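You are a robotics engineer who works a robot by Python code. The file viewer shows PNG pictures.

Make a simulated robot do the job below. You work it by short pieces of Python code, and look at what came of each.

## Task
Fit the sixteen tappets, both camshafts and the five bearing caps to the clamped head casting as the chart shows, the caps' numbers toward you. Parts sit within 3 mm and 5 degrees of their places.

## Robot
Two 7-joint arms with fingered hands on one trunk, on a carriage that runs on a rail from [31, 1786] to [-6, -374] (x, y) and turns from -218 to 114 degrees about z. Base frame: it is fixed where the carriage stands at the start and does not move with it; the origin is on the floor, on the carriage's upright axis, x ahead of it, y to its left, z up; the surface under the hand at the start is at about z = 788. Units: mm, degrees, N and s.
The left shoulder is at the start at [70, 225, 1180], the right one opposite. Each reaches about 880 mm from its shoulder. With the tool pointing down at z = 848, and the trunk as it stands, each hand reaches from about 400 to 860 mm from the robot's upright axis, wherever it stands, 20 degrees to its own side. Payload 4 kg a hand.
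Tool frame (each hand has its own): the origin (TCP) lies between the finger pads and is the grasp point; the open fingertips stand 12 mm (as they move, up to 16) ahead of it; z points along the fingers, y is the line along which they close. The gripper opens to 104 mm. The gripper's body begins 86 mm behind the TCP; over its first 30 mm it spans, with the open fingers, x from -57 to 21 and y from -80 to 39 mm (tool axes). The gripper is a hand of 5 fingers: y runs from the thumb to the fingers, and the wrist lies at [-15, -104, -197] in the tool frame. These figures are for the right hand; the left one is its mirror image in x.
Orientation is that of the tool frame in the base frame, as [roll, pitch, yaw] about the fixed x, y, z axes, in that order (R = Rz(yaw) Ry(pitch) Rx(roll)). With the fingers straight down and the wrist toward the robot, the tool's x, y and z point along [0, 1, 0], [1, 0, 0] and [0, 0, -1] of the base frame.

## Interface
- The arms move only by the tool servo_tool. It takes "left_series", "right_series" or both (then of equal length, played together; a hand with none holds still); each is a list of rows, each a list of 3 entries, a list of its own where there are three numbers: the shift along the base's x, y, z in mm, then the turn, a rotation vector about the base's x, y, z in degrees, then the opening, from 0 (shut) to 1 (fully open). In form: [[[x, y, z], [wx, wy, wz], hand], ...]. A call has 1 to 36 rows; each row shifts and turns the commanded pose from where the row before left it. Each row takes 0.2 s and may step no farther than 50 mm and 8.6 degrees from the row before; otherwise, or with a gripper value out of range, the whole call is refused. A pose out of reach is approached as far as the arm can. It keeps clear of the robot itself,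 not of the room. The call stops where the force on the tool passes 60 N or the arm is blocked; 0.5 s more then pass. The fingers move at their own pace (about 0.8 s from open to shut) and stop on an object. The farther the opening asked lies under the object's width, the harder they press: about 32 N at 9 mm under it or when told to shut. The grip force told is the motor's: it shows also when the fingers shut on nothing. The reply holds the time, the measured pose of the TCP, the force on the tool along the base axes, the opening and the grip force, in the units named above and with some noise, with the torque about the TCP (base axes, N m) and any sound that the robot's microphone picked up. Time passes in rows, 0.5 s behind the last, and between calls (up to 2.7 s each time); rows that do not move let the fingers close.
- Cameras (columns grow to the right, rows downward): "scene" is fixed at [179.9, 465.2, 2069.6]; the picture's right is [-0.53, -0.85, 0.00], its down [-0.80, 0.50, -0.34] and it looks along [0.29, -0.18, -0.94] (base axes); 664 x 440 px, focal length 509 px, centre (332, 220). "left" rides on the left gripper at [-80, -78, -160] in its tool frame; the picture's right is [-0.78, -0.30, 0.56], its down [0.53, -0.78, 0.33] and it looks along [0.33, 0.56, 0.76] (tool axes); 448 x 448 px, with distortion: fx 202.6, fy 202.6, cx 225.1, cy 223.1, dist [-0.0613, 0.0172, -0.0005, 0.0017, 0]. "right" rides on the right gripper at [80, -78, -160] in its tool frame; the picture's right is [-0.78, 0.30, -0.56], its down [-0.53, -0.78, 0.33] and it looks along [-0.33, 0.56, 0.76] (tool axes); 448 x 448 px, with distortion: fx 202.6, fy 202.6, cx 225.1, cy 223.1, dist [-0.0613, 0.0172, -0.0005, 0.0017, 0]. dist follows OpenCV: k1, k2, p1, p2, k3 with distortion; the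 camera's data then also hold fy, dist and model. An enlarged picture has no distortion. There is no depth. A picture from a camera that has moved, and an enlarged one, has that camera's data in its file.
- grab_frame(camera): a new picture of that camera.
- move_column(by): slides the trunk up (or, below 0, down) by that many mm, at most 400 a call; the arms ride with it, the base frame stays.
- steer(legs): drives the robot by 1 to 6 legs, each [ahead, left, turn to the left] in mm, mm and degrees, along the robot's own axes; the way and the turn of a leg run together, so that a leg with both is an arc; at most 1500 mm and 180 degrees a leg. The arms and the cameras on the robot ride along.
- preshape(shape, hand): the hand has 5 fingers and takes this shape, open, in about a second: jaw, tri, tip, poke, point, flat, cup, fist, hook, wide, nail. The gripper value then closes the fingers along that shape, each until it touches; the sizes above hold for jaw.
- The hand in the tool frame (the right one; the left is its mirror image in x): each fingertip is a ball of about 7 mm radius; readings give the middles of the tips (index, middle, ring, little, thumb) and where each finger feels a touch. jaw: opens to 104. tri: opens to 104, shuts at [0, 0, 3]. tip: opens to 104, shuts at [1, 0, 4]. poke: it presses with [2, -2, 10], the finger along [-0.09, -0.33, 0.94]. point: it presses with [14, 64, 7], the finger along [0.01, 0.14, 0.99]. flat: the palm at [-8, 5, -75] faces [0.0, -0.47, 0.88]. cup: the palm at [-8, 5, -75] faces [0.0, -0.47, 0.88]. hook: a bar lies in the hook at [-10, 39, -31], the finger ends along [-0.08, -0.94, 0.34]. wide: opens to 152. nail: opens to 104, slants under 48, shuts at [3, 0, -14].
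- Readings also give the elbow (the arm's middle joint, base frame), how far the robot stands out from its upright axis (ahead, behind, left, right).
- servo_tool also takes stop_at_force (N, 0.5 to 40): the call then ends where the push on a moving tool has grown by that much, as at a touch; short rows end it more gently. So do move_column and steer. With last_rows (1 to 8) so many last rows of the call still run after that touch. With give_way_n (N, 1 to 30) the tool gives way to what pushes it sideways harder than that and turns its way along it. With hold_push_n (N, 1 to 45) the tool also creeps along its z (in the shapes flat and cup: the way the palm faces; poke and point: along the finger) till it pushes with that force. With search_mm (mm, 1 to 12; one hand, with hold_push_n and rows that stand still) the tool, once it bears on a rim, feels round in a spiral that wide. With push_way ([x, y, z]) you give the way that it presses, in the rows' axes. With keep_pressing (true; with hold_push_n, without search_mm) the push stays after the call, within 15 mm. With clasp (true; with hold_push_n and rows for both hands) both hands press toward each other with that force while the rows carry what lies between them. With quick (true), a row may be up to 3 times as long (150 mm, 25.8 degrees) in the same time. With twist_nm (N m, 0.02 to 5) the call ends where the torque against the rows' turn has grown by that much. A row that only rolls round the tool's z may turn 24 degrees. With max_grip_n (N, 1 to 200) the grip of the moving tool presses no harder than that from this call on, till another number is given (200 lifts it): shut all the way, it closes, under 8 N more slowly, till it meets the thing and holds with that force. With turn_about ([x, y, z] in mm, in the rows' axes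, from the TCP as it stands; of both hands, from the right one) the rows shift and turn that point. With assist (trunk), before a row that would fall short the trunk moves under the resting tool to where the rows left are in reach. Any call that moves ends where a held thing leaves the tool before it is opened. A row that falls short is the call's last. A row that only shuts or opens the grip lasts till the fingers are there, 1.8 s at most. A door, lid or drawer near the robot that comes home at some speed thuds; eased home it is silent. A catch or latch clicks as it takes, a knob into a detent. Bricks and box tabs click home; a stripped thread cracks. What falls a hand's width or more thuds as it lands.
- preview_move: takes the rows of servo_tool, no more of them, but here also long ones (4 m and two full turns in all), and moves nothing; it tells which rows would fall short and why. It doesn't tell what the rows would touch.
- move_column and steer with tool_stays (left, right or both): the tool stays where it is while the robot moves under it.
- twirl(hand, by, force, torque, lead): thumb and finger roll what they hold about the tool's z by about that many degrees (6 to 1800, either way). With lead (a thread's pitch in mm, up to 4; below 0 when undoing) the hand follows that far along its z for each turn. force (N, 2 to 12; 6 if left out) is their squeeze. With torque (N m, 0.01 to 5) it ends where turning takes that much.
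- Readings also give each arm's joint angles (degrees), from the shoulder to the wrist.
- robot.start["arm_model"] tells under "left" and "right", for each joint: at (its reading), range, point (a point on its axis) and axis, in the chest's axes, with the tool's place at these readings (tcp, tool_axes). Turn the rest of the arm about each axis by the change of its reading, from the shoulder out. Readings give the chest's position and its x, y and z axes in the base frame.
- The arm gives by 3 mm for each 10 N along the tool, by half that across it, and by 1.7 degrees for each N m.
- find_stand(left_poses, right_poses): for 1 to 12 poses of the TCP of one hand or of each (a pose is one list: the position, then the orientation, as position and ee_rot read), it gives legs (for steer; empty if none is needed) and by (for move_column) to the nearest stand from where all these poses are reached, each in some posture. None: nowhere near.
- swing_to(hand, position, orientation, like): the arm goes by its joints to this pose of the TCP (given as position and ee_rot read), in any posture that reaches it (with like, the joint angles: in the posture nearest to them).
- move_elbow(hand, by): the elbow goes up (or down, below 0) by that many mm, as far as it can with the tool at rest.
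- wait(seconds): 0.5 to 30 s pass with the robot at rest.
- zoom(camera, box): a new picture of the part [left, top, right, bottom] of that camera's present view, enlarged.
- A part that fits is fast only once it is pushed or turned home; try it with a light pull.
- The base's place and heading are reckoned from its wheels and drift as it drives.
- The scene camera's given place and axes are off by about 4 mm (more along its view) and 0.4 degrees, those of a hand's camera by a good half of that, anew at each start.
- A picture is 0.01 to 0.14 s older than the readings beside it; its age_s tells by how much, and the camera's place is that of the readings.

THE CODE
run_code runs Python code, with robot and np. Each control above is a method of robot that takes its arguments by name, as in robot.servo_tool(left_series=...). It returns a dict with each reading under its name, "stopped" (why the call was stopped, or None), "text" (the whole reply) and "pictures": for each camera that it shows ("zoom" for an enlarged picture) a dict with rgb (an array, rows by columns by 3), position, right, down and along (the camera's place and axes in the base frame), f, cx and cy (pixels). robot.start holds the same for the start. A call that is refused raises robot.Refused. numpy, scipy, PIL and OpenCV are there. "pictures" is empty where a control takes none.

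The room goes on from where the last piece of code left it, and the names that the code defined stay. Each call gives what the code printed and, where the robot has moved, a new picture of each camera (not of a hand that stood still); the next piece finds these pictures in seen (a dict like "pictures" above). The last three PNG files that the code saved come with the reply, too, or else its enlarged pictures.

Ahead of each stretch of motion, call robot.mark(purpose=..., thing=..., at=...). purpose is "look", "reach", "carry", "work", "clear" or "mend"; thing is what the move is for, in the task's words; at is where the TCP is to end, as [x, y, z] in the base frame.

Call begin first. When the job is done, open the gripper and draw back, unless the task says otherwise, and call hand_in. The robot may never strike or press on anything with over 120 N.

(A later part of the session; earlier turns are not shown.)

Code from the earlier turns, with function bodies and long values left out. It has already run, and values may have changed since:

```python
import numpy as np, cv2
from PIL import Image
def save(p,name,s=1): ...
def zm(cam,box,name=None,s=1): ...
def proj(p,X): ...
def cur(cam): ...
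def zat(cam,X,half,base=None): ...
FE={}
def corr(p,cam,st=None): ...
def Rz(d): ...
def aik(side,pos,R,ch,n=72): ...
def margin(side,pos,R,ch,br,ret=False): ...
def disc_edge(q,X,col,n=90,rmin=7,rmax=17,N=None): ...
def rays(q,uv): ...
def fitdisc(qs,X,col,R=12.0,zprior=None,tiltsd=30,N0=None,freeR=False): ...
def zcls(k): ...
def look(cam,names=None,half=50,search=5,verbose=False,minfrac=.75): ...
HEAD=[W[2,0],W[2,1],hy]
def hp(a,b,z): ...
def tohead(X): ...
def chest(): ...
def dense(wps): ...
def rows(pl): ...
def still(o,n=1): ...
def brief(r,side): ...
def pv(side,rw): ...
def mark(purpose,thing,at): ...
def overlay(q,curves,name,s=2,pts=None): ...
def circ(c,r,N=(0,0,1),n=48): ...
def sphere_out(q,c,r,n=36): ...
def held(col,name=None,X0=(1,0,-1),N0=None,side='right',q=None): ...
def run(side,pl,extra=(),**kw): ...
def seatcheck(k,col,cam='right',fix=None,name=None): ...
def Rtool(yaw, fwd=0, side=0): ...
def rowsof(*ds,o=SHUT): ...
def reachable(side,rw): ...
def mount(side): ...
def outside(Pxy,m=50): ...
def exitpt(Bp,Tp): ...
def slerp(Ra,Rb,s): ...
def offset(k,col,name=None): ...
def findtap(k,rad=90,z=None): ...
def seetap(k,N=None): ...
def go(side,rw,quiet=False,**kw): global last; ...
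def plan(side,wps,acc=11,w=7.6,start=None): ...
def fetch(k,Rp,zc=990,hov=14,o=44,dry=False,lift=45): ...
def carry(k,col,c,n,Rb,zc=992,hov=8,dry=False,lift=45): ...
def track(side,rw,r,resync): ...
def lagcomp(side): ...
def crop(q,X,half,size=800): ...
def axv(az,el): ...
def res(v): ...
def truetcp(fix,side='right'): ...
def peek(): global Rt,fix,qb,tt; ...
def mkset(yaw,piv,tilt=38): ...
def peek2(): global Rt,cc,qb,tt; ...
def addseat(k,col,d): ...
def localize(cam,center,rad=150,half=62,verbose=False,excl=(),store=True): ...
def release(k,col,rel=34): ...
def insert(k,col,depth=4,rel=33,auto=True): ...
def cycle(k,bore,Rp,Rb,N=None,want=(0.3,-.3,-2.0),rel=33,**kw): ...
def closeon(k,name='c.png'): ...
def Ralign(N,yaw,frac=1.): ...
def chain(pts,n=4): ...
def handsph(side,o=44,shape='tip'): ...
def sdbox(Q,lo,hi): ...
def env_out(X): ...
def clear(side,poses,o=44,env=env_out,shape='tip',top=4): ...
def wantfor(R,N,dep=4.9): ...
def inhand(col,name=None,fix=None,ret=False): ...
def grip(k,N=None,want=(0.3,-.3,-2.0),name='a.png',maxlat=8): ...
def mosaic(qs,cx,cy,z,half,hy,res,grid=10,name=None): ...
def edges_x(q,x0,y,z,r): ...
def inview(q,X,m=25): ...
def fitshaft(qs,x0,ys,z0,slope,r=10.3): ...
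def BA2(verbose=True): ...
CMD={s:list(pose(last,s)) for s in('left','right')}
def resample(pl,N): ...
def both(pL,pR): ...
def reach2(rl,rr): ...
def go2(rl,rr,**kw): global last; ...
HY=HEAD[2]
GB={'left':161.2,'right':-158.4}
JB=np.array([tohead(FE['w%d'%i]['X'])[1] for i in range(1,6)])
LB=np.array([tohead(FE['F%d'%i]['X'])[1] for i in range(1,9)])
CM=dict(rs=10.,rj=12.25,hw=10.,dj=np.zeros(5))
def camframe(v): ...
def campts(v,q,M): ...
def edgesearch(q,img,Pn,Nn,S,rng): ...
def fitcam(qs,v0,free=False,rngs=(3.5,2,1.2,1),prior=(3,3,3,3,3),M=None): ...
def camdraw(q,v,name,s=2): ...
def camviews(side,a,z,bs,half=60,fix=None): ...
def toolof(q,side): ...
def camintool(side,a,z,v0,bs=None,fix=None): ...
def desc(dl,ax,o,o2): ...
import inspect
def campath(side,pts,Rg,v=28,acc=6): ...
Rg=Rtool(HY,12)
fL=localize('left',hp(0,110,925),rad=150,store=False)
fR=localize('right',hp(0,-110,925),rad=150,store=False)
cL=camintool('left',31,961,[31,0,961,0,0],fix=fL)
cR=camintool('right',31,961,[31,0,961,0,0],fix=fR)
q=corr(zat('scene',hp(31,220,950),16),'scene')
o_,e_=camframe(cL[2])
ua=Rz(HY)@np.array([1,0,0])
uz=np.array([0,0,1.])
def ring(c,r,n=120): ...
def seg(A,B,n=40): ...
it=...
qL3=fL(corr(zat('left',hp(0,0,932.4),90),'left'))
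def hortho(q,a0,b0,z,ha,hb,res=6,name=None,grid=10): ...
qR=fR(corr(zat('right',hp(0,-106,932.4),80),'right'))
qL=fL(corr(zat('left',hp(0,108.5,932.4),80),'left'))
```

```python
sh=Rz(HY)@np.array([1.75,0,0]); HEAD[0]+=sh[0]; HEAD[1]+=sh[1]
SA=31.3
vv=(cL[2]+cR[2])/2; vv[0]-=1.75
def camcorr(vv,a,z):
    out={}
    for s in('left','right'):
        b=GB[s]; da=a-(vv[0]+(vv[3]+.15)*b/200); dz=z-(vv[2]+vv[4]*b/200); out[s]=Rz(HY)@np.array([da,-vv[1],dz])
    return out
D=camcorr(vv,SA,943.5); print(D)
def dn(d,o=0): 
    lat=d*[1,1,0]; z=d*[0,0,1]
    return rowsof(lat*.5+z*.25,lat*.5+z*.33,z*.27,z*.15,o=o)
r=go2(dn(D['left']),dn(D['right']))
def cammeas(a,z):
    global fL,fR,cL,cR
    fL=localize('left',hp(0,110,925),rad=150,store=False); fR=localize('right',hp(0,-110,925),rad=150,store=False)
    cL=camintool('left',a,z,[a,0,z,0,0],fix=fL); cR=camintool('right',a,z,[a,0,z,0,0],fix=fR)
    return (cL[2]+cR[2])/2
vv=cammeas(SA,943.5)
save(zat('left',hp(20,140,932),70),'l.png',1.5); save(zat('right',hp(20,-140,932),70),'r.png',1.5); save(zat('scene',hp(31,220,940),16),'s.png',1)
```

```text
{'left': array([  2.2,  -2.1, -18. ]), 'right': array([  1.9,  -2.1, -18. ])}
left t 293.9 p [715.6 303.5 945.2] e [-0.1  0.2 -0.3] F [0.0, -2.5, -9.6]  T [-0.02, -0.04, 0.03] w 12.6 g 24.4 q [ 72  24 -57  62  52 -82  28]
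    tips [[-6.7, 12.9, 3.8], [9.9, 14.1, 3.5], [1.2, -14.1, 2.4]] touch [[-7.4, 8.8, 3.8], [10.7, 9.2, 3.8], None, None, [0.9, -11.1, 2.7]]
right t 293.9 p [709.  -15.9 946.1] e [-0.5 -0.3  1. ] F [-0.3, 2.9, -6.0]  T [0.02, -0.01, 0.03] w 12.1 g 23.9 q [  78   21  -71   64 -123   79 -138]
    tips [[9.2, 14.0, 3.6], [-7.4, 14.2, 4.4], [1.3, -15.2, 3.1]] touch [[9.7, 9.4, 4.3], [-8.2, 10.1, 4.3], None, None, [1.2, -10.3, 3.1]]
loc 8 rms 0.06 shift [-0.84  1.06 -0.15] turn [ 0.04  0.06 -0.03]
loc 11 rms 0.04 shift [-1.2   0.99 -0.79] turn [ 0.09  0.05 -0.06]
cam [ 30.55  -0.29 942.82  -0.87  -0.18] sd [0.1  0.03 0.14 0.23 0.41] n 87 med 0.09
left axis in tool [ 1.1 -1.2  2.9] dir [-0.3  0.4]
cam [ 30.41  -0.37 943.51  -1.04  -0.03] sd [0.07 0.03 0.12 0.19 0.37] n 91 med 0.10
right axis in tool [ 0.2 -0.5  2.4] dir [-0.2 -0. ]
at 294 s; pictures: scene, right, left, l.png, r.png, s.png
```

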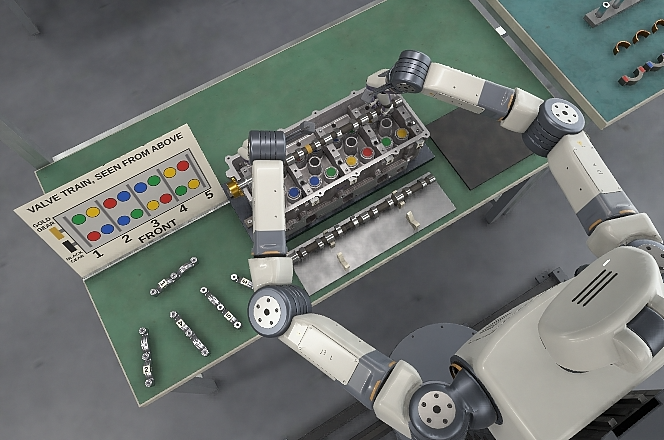

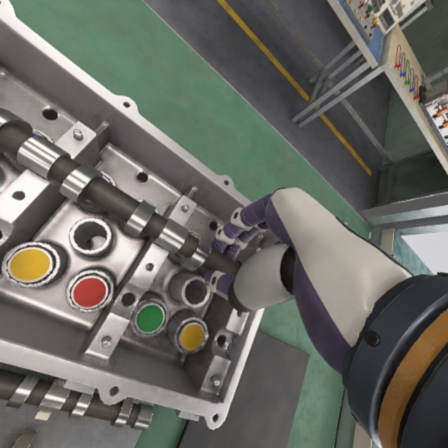

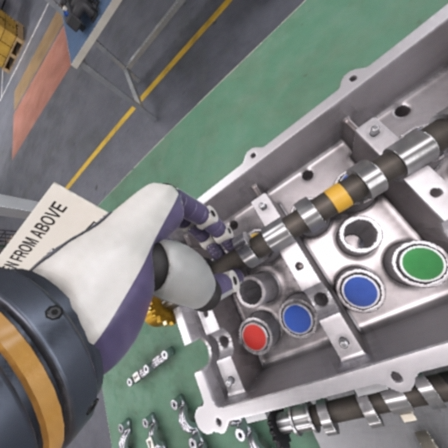

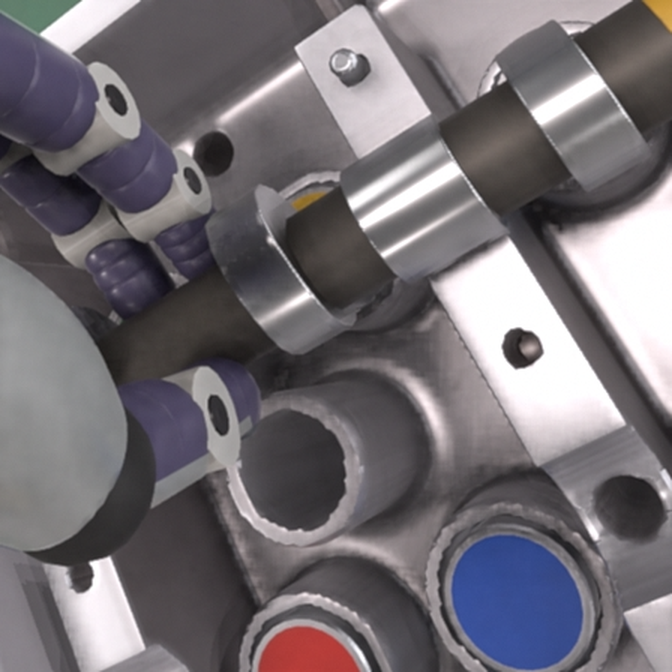

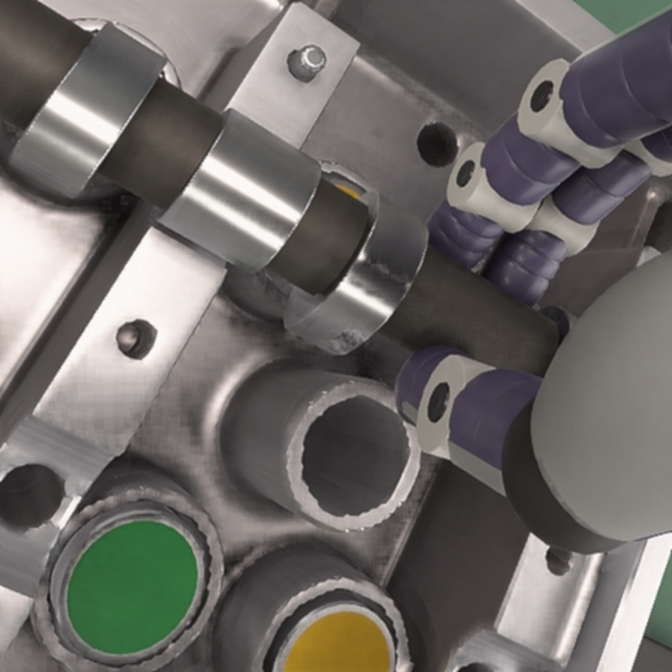

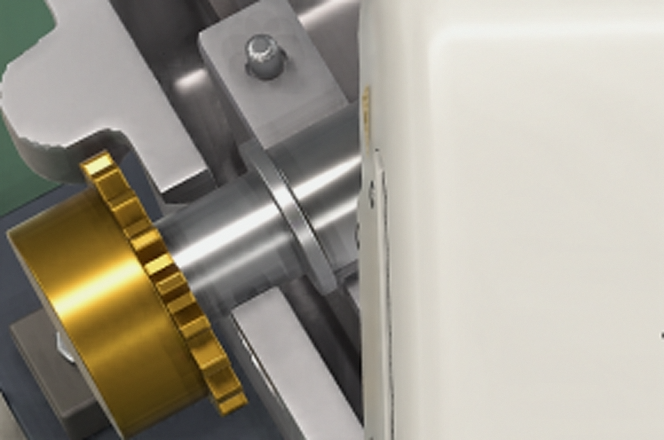

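```python
D=camcorr(vv,SA,932.4); print(D)
def dn2(d,extra=2.5,o=0):
    lat=d*[1,1,0]; z=d[2]-extra
    return rowsof(lat+[0,0,z*.2],[0,0,z*.25],[0,0,z*.2],[0,0,z*.15],[0,0,z*.1],[0,0,z*.1],o=o)
r=go2(dn2(D['left']),dn2(D['right']),stop_at_force=9)
vv=cammeas(SA,933)
save(zat('left',hp(20,140,932),70),'l.png',1.5); save(zat('right',hp(20,-140,932),70),'r.png',1.5); save(zat('scene',hp(31,220,940),16),'s.png',1)
```

```text
{'left': array([  1.5,   0.3, -10.7]), 'right': array([  0.2,   0.3, -10.8])}
left t 295.5 p [716.7 302.8 933.9] e [-0.3 -0.5  0.9] F [-0.3, -0.6, -4.5]  T [-0.04, 0.03, 0.01] w 12.1 g 23.6 q [ 72  24 -58  61  51 -80  28]
    tips [[-6.7, 12.9, 3.8], [10.3, 13.2, 3.9], [1.1, -15.3, 2.7]] touch [[-6.8, 8.9, 4.0], [10.0, 9.0, 4.3], None, None, [0.7, -11.3, 3.0]]
right t 295.5 p [710.  -16.1 933.8] e [ 0.2 -0.5  1.2] F [0.8, -0.8, -4.3]  T [0.0, -0.01, 0.03] w 12.1 g 23.8 q [  77   21  -72   64 -123   78 -138]
    tips [[9.2, 14.0, 3.6], [-6.4, 14.4, 5.0], [1.3, -15.2, 3.1]] touch [[8.9, 9.6, 4.0], [-6.6, 9.9, 4.0], None, None, [0.5, -9.7, 3.0]]
loc 9 rms 0.07 shift [ 0.11 -0.14  0.66] turn [-0.06  0.03 -0.01]
loc 11 rms 0.05 shift [-1.41  0.67 -0.57] turn [ 0.12  0.12 -0.02]
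cam [ 31.57   0.22 931.71  -0.08  -0.  ] sd [0.09 0.03 0.13 0.2  0.36] n 85 med 0.10
left axis in tool [ 1.4 -1.6  2.7] dir [-0.1  0.2]
cam [ 31.24   0.1  932.17   0.12   0.09] sd [0.08 0.03 0.13 0.2  0.38] n 94 med 0.09
right axis in tool [ 0.1 -0.5  1.9] dir [ 0.1 -0.2]
at 295 s; pictures: scene, right, left, l.png, r.png, s.png
```

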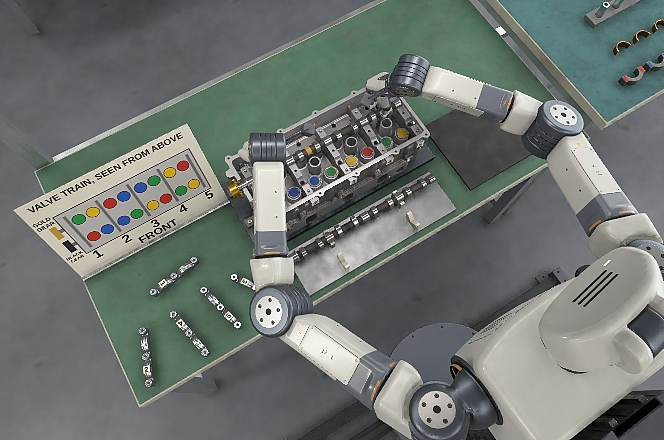

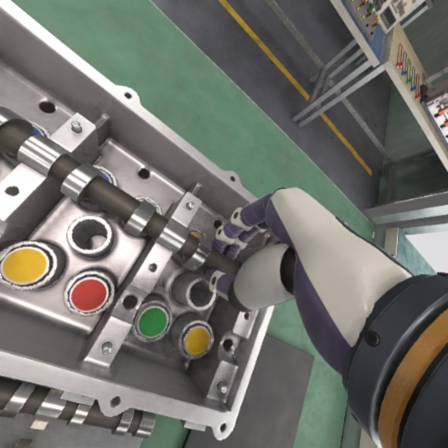

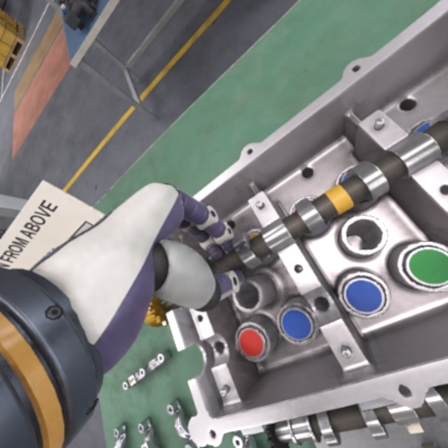

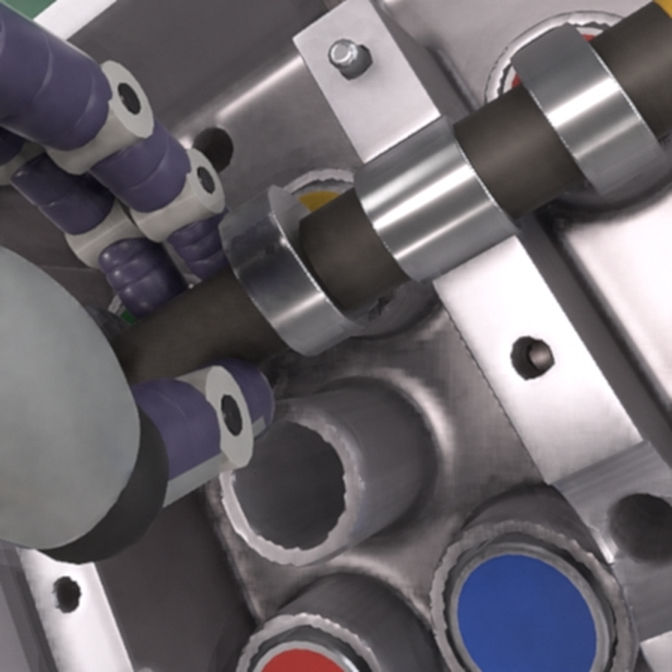

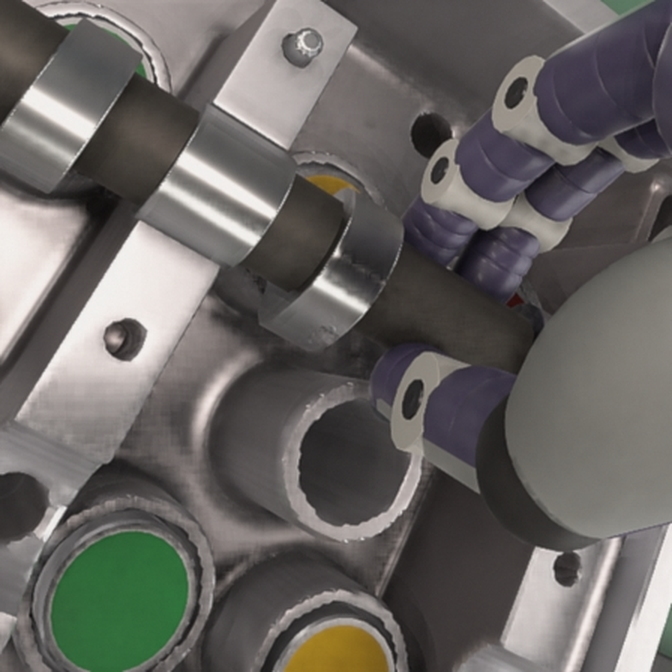

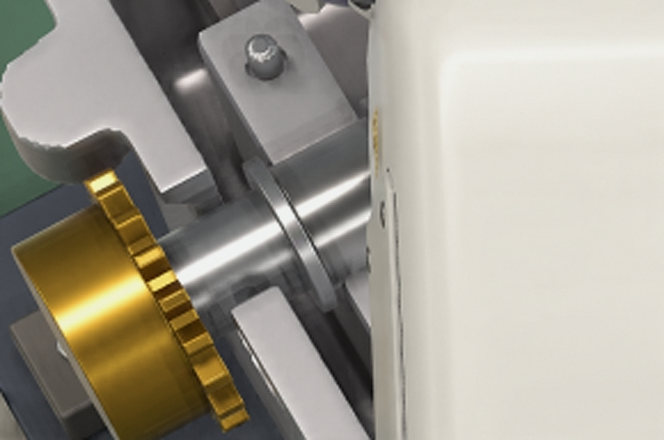

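```python
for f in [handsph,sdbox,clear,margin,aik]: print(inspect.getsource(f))
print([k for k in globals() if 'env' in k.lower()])
Vb=camviews('left',-158.9,821,[100,40],fix=fL)+camviews('right',-158.9,821,[-170,-120],fix=fR)
Vs=camviews('scene',-158.9,821,[160,80,0,-80,-160],half=24)
vb=fitcam(Vs,[-158.9,0,821,0,0],prior=(3,3,.3,3,.3))
```

```text
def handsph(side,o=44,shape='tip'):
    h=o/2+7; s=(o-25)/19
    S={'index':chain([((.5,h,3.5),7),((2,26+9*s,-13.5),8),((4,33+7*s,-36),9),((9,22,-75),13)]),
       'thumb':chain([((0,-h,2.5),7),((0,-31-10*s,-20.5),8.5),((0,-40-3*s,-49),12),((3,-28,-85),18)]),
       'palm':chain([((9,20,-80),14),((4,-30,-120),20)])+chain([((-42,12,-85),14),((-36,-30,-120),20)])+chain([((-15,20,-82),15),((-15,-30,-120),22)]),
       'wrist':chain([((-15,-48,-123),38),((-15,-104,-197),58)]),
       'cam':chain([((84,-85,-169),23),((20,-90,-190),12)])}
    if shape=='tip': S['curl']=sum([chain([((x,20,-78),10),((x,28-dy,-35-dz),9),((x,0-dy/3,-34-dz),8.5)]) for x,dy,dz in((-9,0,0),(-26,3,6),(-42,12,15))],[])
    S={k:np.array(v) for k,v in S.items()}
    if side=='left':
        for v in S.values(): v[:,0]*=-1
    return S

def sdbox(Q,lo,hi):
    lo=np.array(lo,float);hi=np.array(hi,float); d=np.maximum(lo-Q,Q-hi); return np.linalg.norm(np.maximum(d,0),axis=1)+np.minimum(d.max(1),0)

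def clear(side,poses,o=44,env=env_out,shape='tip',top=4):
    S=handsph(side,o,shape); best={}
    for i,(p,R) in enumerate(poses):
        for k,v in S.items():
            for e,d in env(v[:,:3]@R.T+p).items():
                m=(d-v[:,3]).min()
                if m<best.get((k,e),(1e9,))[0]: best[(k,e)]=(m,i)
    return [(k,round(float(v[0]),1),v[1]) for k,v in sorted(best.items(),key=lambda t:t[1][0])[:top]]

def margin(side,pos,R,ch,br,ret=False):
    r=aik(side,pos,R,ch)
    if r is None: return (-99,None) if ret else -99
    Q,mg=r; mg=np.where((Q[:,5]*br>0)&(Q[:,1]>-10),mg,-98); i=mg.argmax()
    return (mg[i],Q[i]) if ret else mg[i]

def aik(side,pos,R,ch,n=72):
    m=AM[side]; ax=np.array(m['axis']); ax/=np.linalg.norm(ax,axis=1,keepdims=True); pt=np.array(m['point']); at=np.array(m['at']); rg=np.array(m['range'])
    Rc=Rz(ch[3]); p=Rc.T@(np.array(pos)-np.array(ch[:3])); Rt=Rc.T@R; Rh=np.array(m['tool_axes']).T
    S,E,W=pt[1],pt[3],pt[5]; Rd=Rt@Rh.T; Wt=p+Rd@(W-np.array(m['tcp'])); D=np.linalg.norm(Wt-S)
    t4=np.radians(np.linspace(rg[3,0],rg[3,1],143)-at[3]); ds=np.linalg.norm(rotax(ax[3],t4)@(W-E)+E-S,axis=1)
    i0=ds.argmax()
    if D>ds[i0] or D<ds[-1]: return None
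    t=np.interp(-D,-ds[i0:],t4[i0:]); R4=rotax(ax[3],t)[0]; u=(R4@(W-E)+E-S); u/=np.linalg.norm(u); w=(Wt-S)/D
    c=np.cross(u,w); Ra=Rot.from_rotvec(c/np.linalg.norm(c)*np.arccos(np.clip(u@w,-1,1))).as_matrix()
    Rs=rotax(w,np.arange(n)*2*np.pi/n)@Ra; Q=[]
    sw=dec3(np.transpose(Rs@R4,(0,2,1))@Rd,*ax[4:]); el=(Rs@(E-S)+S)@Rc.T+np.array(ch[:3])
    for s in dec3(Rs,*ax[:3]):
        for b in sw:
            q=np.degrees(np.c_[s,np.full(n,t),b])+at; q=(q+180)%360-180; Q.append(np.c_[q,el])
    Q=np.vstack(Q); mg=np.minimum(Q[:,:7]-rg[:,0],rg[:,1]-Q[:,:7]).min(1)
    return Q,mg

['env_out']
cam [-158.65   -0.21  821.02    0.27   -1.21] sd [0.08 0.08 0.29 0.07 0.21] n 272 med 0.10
at 295 s; pictures: 1334_zoom.png, 1335_zoom.png, 1336_zoom.png
```

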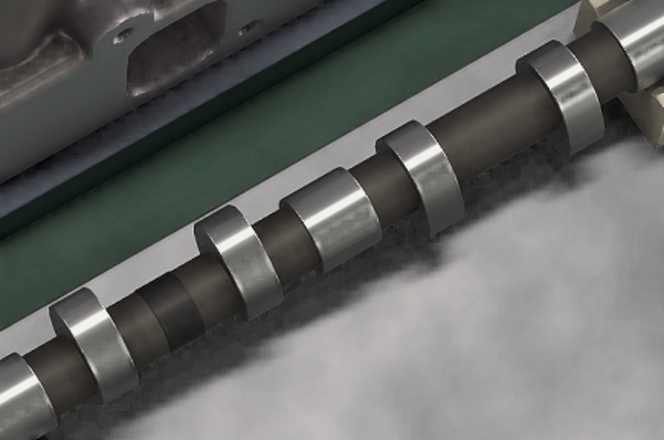

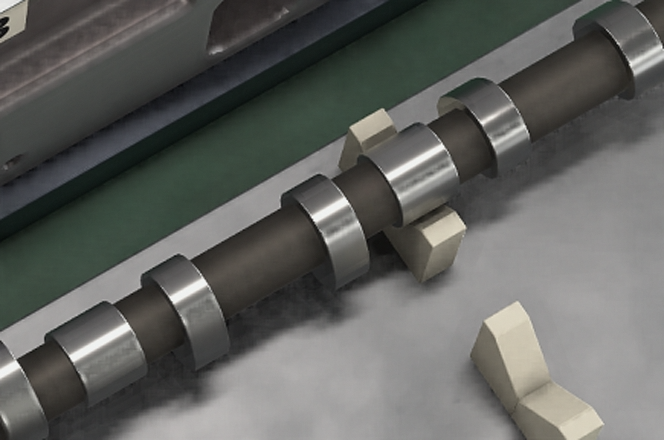

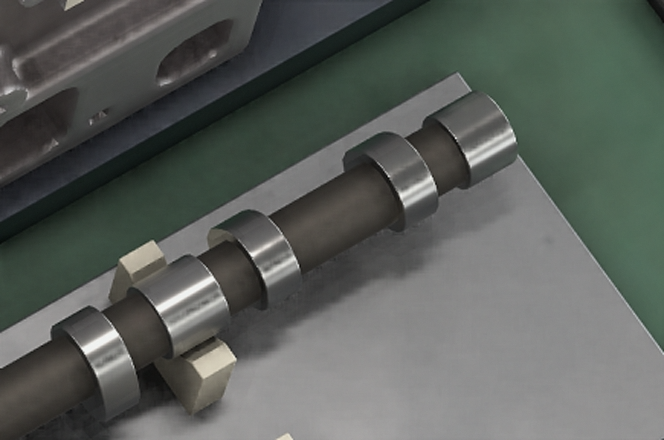

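```python
Rb=Rtool(HY,-6); AXb=np.array([0,-.7,1.2]); ab=-158.7
def gp(side,a,z,R,ax=AXb,b=0): return hp(a,GB[side]+b,z)-R@ax
PL={}
for s in('left','right'):
    p0=CMD[s][0]; up=-Rg[:,2]
    PL[s]=plan(s,[dict(p=p0+[0,0,22],R=Rg,o=32/104,v=14,b=8),dict(p=gp(s,10,990,Rg),R=Rtool(HY,9),o=34/104,b=25),dict(p=gp(s,ab-6,990,Rb),R=Rtool(HY,-4),b=50),dict(p=gp(s,ab,880,Rb),R=Rb,b=10),dict(p=gp(s,ab,846,Rb),R=Rb,v=20)])
    PL[s]['o'][:]=np.maximum(PL[s]['o'],32/104)
rl,rr=both(PL['left'],PL['right']); rl=still(31/104,2)+rl; rr=still(31/104,2)+rr
print(len(rl),reach2(rl,rr))
for s in PL: print(clear(s,[(p,R.as_matrix()) for p,R in zip(PL[s]['P'][4:],PL[s]['R'][4:])]+[(gp(s,ab,821,Rb),Rb)],o=34,shape='tip'))
for p in PL['left']['P']: print(tohead(p),end=' ')
ch=(1.7,108,1181,.9)
for s,br in(('left',-1),('right',1)):
    for a,z in((ab,821),(ab,990),(-31,990),(-31,932)):
        print(s,a,z,[round(float(margin(s,gp(s,a,z,Rtool(HY,t)),Rtool(HY,t),ch,br))) for t in(0,-6,-9,-12)])
```

```text
15 True
[(('thumb', 'cams'), -24.7, 10), (('index', 'cams'), -2.5, 10), (('curl', 'cams'), 12.6, 10), (('index', 'head'), 19.8, 8)]
[(('thumb', 'cams'), -24.7, 10), (('index', 'cams'), -8.3, 10), (('curl', 'cams'), 12.6, 10), (('index', 'head'), 19.8, 8)]
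[ 33.7 158.5 933. ] [ 33.7 158.5 943.6] [ 31.8 158.7 956.9] [ 21.8 159.9 973.8] [ -2.1 161.1 990.3] [-42.2 161.2 991.1] [-86.6 161.2 991.2] [-131.   161.2  989.5] [-160.3  161.2  959.8] [-160.3  161.2  921.2] [-158.8  161.2  892.8] [-158.1  161.2  872.8] [-158.1  161.2  855.3] [-158.1  161.2  847.3] left -158.7 821 [29, 26, 25, 24]
left -158.7 990 [22, 17, 16, 14]
left -31 990 [49, 45, 43, 41]
left -31 932 [51, 46, 44, 42]
right -158.7 821 [19, 11, 7, 3]
right -158.7 990 [21, 17, 16, 14]
right -31 990 [46, 39, 35, 32]
right -31 932 [40, 33, 29, 25]
at 295 s; pictures: scene
```

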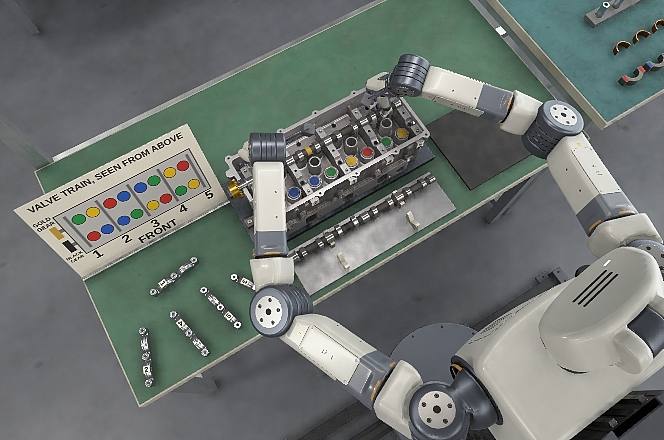

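```python
mark('clear','gold-gear camshaft',PL['left']['P'][2])
r=go2(rl[:4],rr[:4]) if False else None
mark('reach','black-gear camshaft',gp('left',ab,821,Rb))
r=go2(rl,rr)
cL=camintool('left',ab,821,[ab,0,821,0,0]); cR=camintool('right',ab,821,[ab,0,821,0,0])
Vs=camviews('scene',SA,932,[160,80,0,-80,-160],half=24); vg=fitcam(Vs,[SA,0,932,0,0],prior=(3,3,.3,3,.3))
save(cur('left'),'l.png',1.5); save(cur('right'),'r.png',1.5); zm('scene',[215,60,440,230],'s.png',1.5)
```

```text
left t 301.2 p [525.2 309.5 845.5] e [-0.   0.  -1.1] F [0.8, 0.2, -0.3]  T [0.0, -0.02, 0.04] w 32.4 g 0.1 q [ 41  52 -60 120  23 -72  62]
right t 301.2 p [522.5  -9.4 844.9] e [ 1.8  0.4 -1.4] F [0.2, 0.3, 0.0]  T [-0.01, 0.02, -0.01] w 34.5 g 0.1 q [  60   42  -83  119 -159   81  -98]
cam [-159.75   -0.84  822.22   -0.24   -0.02] sd [0.08 0.03 0.13 0.22 0.34] n 105 med 0.10
left axis in tool [-1.3 -3.8 24.8] dir [-0.   0.3]
cam [-158.35   -0.58  821.86   -0.14    0.13] sd [0.08 0.03 0.13 0.22 0.36] n 102 med 0.10
right axis in tool [-2.5 -6.6 23.8] dir [ 0.  -0.1]
cam [ 31.49   0.74 931.9    0.01  -0.4 ] sd [0.14 0.09 0.3  0.11 0.2 ] n 272 med 0.10
at 301 s; pictures: scene, right, left, l.png, r.png, s.png
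```

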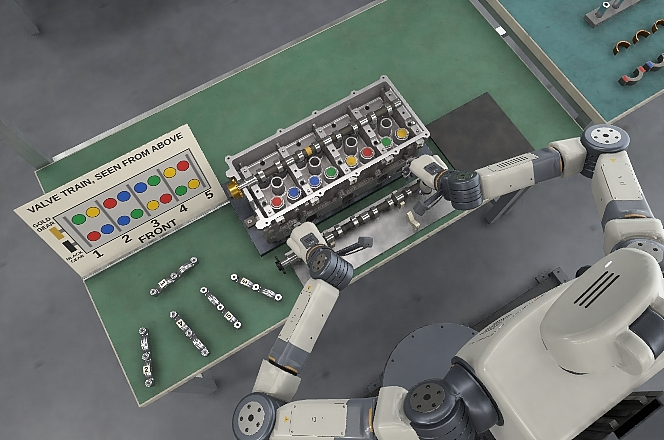

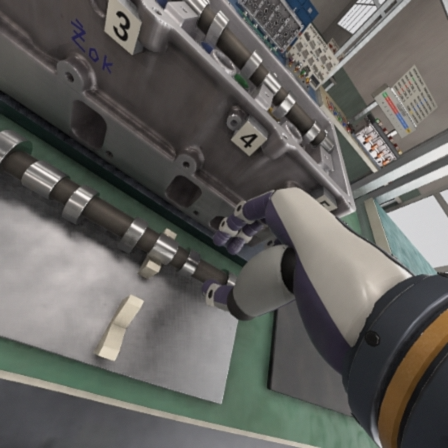

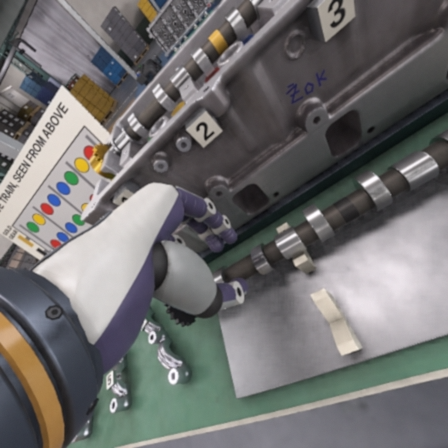

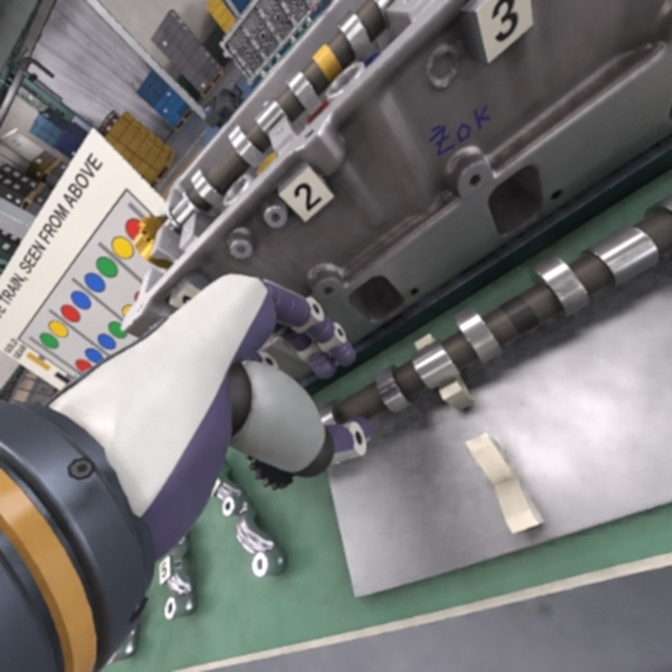

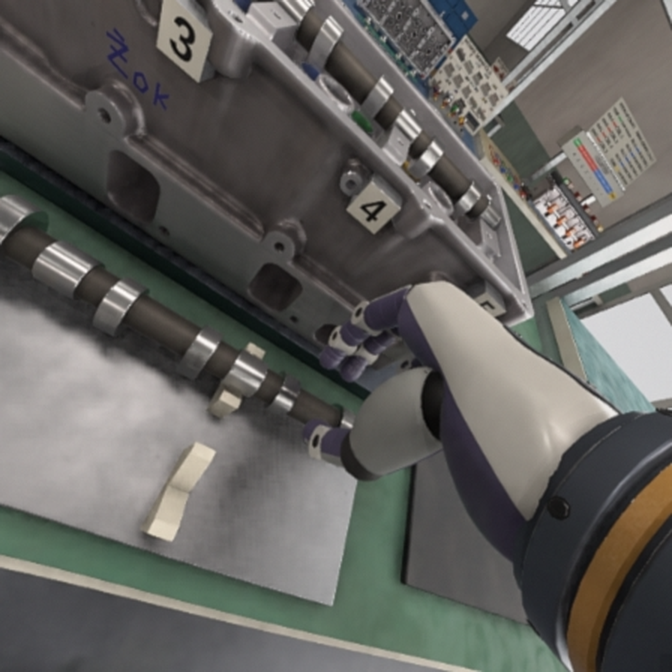

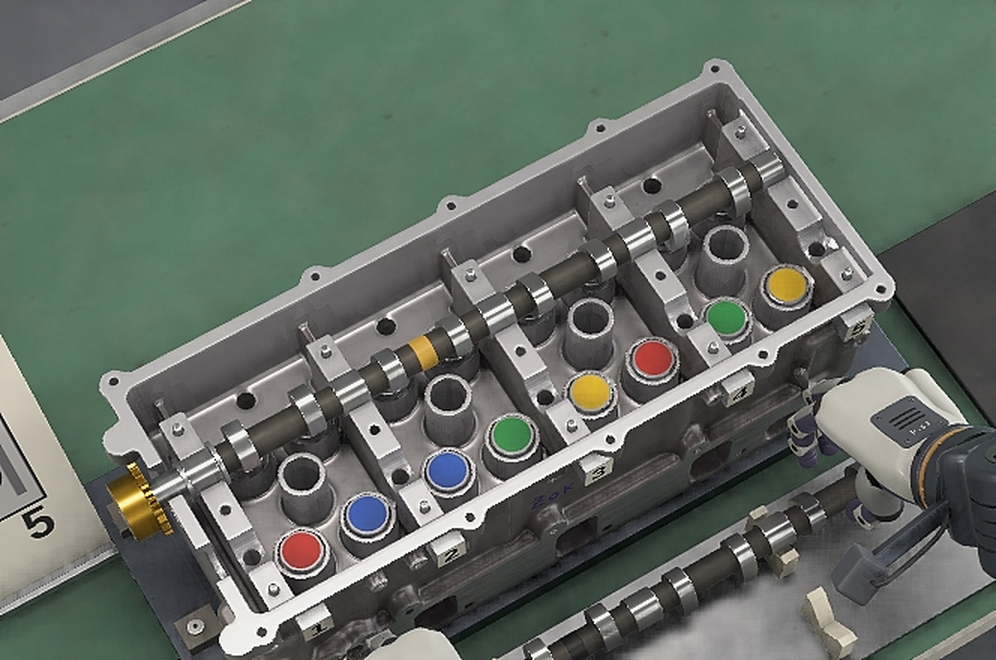

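```python
D={'left':cL[1]@(cL[0]-AXb),'right':cR[1]@(cR[0]-AXb)}; print(D)
o=33/104
r=go2(dn(D['left'],o),dn(D['right'],o))
cL=camintool('left',ab,821,[ab,0,821,0,0]); cR=camintool('right',ab,821,[ab,0,821,0,0])
D={'left':cL[1]@(cL[0]-AXb),'right':cR[1]@(cR[0]-AXb)}; print(D)
zl=zm('left',[170,190,300,320],'zl.png'); zr=zm('right',[160,190,290,320],'zr.png')
```

```text
{'left': array([ -0.7,  -1.1, -23.8]), 'right': array([ -3.7,  -2.5, -23.1])}
left t 302.3 p [525.9 308.7 823.6] e [0.8 0.2 0.5] F [0.1, 0.3, 0.2]  T [-0.01, 0.01, 0.02] w 32.1 g 0.1 q [ 39  51 -61 118  20 -69  63]
right t 302.3 p [517.1 -10.6 824.5] e [0.1 1.  0.8] F [0.6, 0.7, -0.2]  T [-0.03, 0.04, 0.01] w 34.5 g 0.0 q [  57   42  -85  118 -162   79  -97]
cam [-159.23   -1.16  820.9     0.4     0.23] sd [0.1  0.03 0.14 0.27 0.39] n 100 med 0.09
left axis in tool [-0.  -2.   1.2] dir [0.1 0.2]
cam [-160.29   -0.32  821.02   -0.23   -0.05] sd [0.08 0.03 0.11 0.24 0.33] n 102 med 0.10
right axis in tool [-0.6  0.5  3.9] dir [-0.  -0.1]
{'left': array([-1.3,  0. , -0.1]), 'right': array([ 1.4, -0.6, -2.6])}
at 302 s; pictures: scene, right, left, zl.png, zr.png
```

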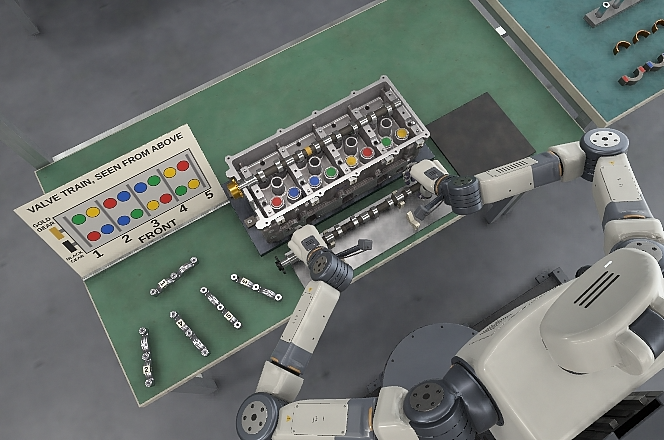

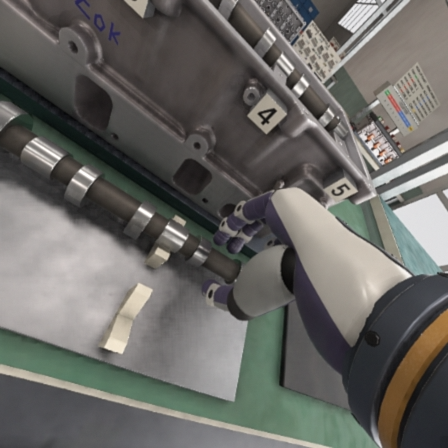

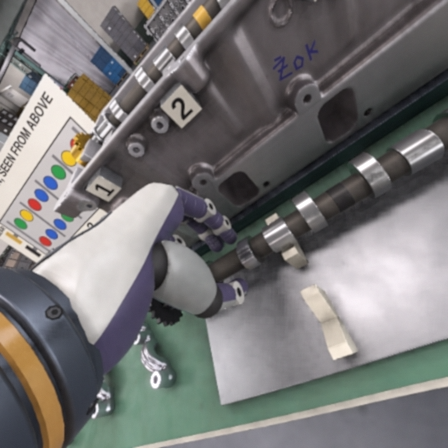

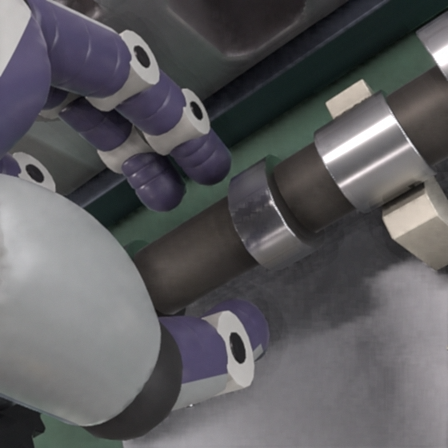

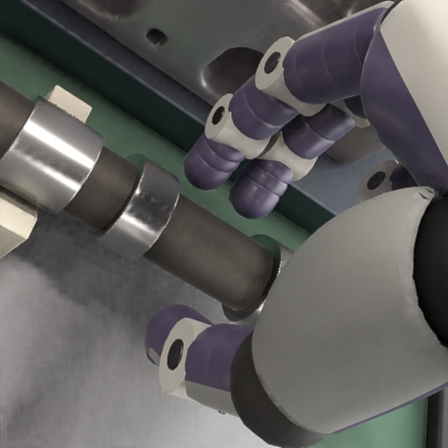

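```python
rl=rowsof(D['left']+[0,0,-.3],o=o*.92)+still(o*.85,1)+still(0,3); rr=rowsof(D['right']*[.7,1,1]+[0,0,-.2],o=o*.92)+still(o*.85,1)+still(0,3)
print(reach2(rl,rr))
r=go2(rl,rr,max_grip_n=24)
cL=camintool('left',ab,821,[ab,0,821,0,0]); cR=camintool('right',ab,821,[ab,0,821,0,0])
zl=zm('left',[170,190,300,320],'zl.png'); zr=zm('right',[160,190,290,320],'zr.png')
```

```text
True
left t 304.6 p [524.  307.6 822.9] e [ 0.1 -0.6  0.2] F [3.9, -0.6, 0.1] [1.48, -0.5, 0.22] T [-0.03, -0.04, -0.02] w 13.8 g 23.5 q [ 39  51 -61 118  19 -69  63]
    tips [[-8.6, 14.5, 4.1], [10.7, 14.6, 4.2], [-0.1, -15.0, 1.6]] touch [[-8.9, 9.9, 5.2], [9.4, 9.5, 4.1], None, None, [-0.8, -9.3, 3.0]]
right t 304.6 p [517.3 -11.1 823.1] e [-0.4  0.7  1.3] F [-1.4, -0.4, 3.1] [-1.19, -0.52, 1.06] T [0.03, -0.06, 0.02] w 18.7 g 24.0 q [  57   42  -85  118 -162   79  -97]
    tips [[9.3, 16.5, 2.5], [-9.4, 16.5, 2.6], [1.6, -14.2, 2.0]] touch [[9.7, 11.2, 3.6], [-8.9, 10.3, 3.2], None, None, [0.8, -8.5, 2.4]]
cam [-159.04   -0.61  820.47    0.5     0.3 ] sd [0.12 0.03 0.15 0.37 0.45] n 93 med 0.09
left axis in tool [ 0.5 -0.5  1.9] dir [0.2 0.2]
cam [-159.65   -1.73  820.73   -0.64    0.03] sd [0.1  0.03 0.12 0.32 0.36] n 94 med 0.10
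right axis in tool [0.2 0.6 1.3] dir [-0.1 -0.1]
at 305 s; pictures: scene, right, left, zl.png, zr.png
```

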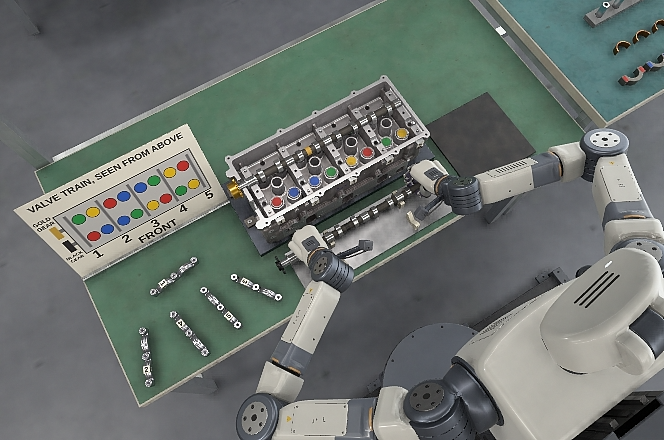

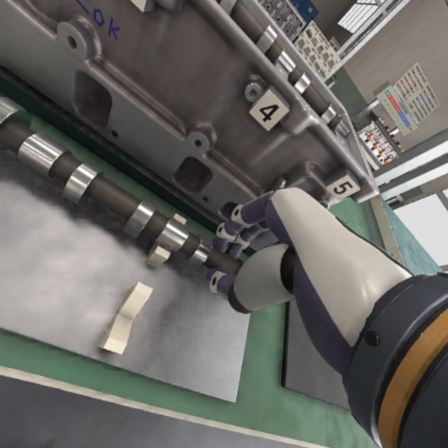

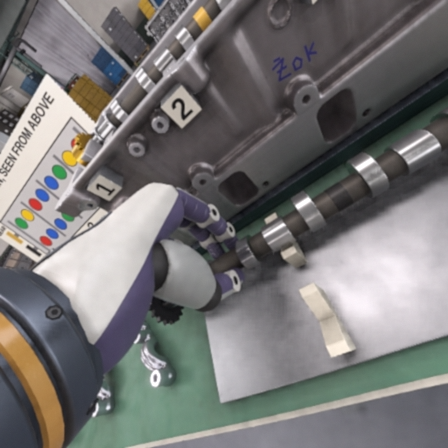

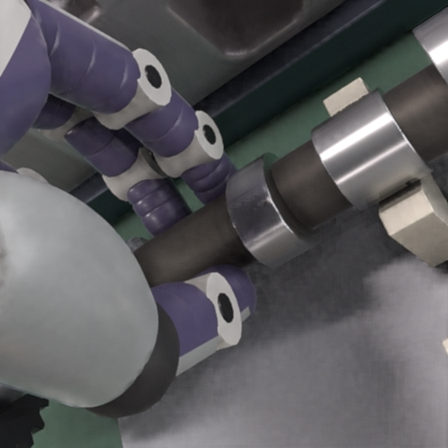

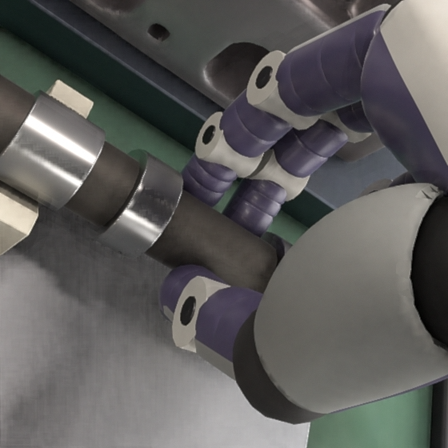

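```python
mark('carry','black-gear camshaft',hp(-SA,GB['left'],933))
rw=rowsof([0,0,2],[0,0,4],[0,0,7],[0,0,9],[0,0,8],[0,0,5],o=0)
r=go2(rw,rw)
cL=camintool('left',ab,855,[ab,-.5,855,0,0]); cR=camintool('right',ab,855,[ab,-.5,855,0,0])
CT={'left':cL[0],'right':cR[0]}
pts=[(ab+2,985,45),(-SA,990,26),(-SA,958,0)]
pL=campath('left',pts,Rb); pR=campath('right',pts,Rb)
rl,rr=both(pL,pR); print(len(rl),reach2(rl,rr))
for p in resample(pL,len(rl))['P']: print(tohead(p),end=' ')
print(np.sum([a[0] for a in rl],0), np.sum([a[0] for a in rr],0),np.sum([a[1] for a in rl],0), np.sum([a[1] for a in rr],0))
for s,pl in(('left',pL),('right',pR)): print(clear(s,[(p,R.as_matrix()) for p,R in zip(pl['P'][1:8],pl['R'][1:8])],o=25,shape='tip',top=6))
```

```text
left t 306.3 p [525.2 308.6 857.1] e [ 0.8  0.3 -0.4] F [-0.1, -3.9, -8.5]  T [0.0, -0.03, -0.01] w 12.1 g 23.8 q [ 42  52 -59 121  24 -74  62]
    tips [[-8.9, 13.1, 3.7], [9.3, 13.4, 3.8], [-1.6, -16.0, 3.7]] touch [[-8.8, 9.1, 5.5], [8.9, 8.5, 3.8], None, None, [-0.7, -10.8, 4.0]]
right t 306.3 p [519.2 -13.  855.8] e [ 0.9 -0.7 -0.6] F [0.2, 3.5, -5.8]  T [0.0, 0.02, 0.04] w 16.7 g 24.7 q [  60   43  -83  121 -158   82  -98]
    tips [[8.6, 15.4, 3.1], [-8.6, 15.2, 3.3], [1.6, -14.2, 2.0]] touch [[7.6, 10.6, 4.1], [-8.4, 10.7, 4.4], None, None, [0.5, -7.8, 2.9]]
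cam [-159.71   -2.73  852.93    0.14    0.18] sd [0.09 0.03 0.14 0.26 0.37] n 95 med 0.10
left axis in tool [-0.2 -1.3  3.6] dir [0.  0.1]
cam [-158.22   -1.4   853.57   -0.74   -0.02] sd [0.1  0.03 0.12 0.35 0.36] n 96 med 0.10
right axis in tool [0.1 0.2 2.4] dir [ 0.  -0.1]
13 True
[-159.   160.   857.5] [-158.8  160.1  866.2] [-158.4  160.3  880.6] [-157.9  160.5  900.7] [-157.3  160.8  926.4] [-156.   161.   953.7] [-144.7  161.3  978. ] [-120.4  161.4  989.5] [-93.1 161.4 991.2] [-66.  161.4 992.3] [-43.3 161.4 990.9] [-32.  161.4 978.8] [-30.4 161.4 967.5] [-30.4 161.4 961.7] [128.6  -1.  104.2] [127.5  -0.2 104. ] [-0. -0.  0.] [0. 0. 0.]
[(('thumb', 'cams'), 19.7, 0), (('index', 'cams'), 22.8, 0), (('index', 'head'), 22.9, 2), (('curl', 'head'), 27.7, 2), (('palm', 'head'), 35.7, 0), (('thumb', 'head'), 51.7, 6)]
[(('thumb', 'cams'), 18.6, 0), (('index', 'cams'), 21.7, 0), (('index', 'head'), 23.5, 2), (('curl', 'tag'), 28.0, 2), (('curl', 'head'), 28.4, 2), (('index', 'tag'), 31.7, 1)]
at 306 s; pictures: scene, right, left, 1389_zoom.png, 1390_zoom.png, 1391_zoom.png
```

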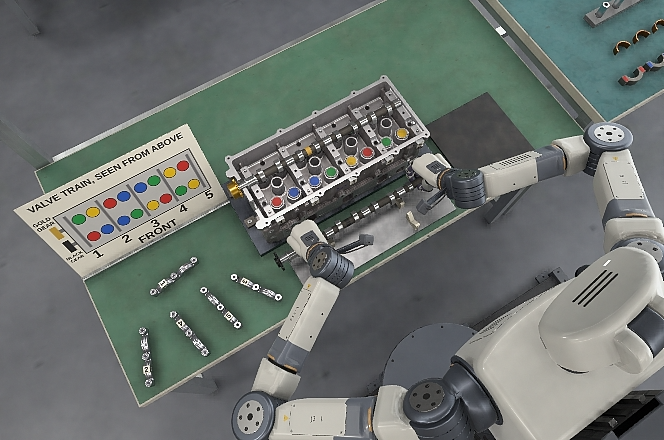

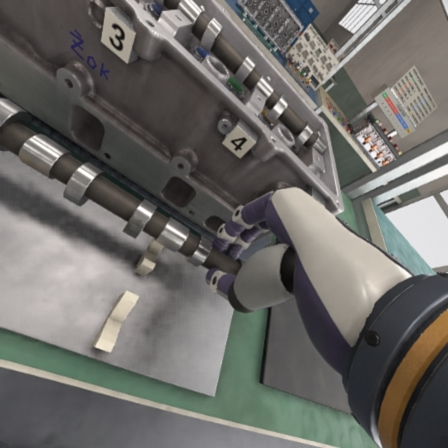

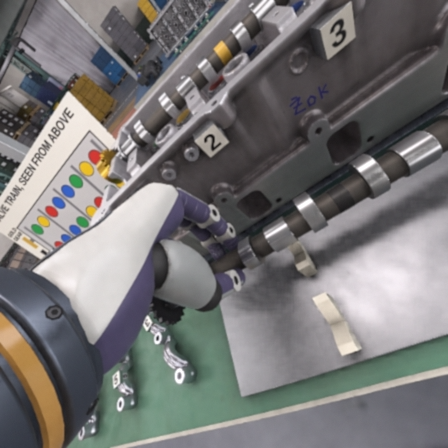

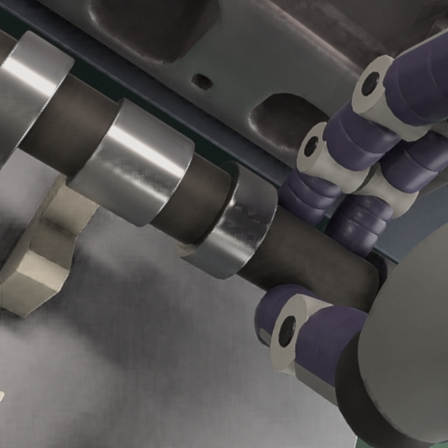

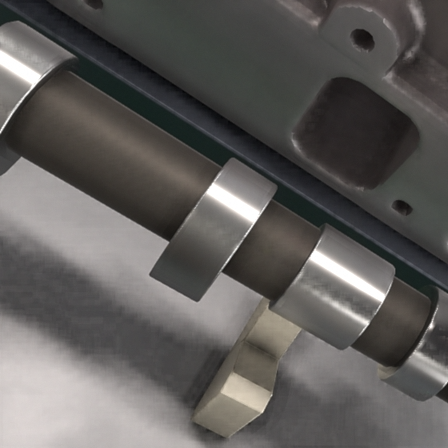

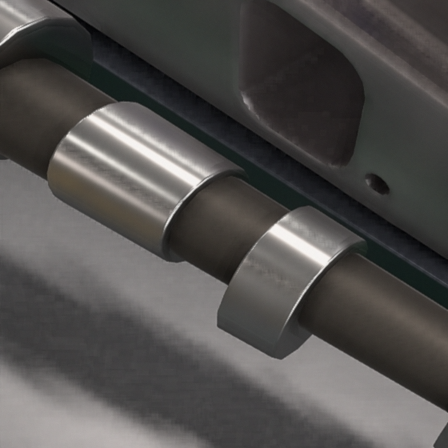

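```python
r=go2(rl,rr)
vv=cammeas(-SA,958); print(vv)
save(cur('left'),'l.png',1.5); save(cur('right'),'r.png',1.5); save(zat('scene',hp(-31,220,945),20),'s.png',1)
```

```text
left t 310.2 p [650.4 308.7 960.5] e [-1.6  0.8 -0.7] F [0.3, -1.2, -8.7]  T [0.0, 0.0, 0.0] w 12.1 g 24.2 q [ 60  40 -54  99  38 -77  46]
    tips [[-7.7, 13.0, 3.9], [9.3, 13.4, 3.8], [-0.2, -15.3, 2.1]] touch [[-7.6, 8.2, 4.8], [8.8, 7.8, 5.1], None, None, [0.1, -9.9, 3.8]]
right t 310.2 p [645.6 -12.9 959.3] e [-0.2 -0.3 -0.7] F [-0.6, 1.8, -6.4]  T [0.0, 0.01, 0.06] w 16.1 g 23.5 q [  74   35  -75  100 -140   78 -115]
    tips [[8.6, 15.4, 3.1], [-9.7, 15.2, 3.7], [0.5, -13.4, 1.1]] touch [[8.1, 10.7, 3.5], [-10.2, 11.3, 3.9], None, None, [0.9, -9.7, 3.1]]
loc 6 rms 0.05 shift [1.29 2.45 0.97] turn [0.09 0.1  0.04]
loc 7 rms 0.05 shift [ 0.39  1.49 -0.46] turn [0.05 0.01 0.01]
cam [-31.24   2.22 955.5   -0.46  -0.1 ] sd [0.08 0.03 0.13 0.29 0.36] n 95 med 0.09
left axis in tool [ 0.4 -1.4  6.3] dir [-0.1  0.5]
cam [-31.35   2.13 955.78  -1.18  -0.2 ] sd [0.11 0.03 0.13 0.35 0.41] n 95 med 0.10
right axis in tool [0.  0.5 3.9] dir [-0.1 -0.2]
[-31.3   2.2 955.6  -0.8  -0.1]
at 310 s; pictures: scene, right, left, l.png, r.png, s.png
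```

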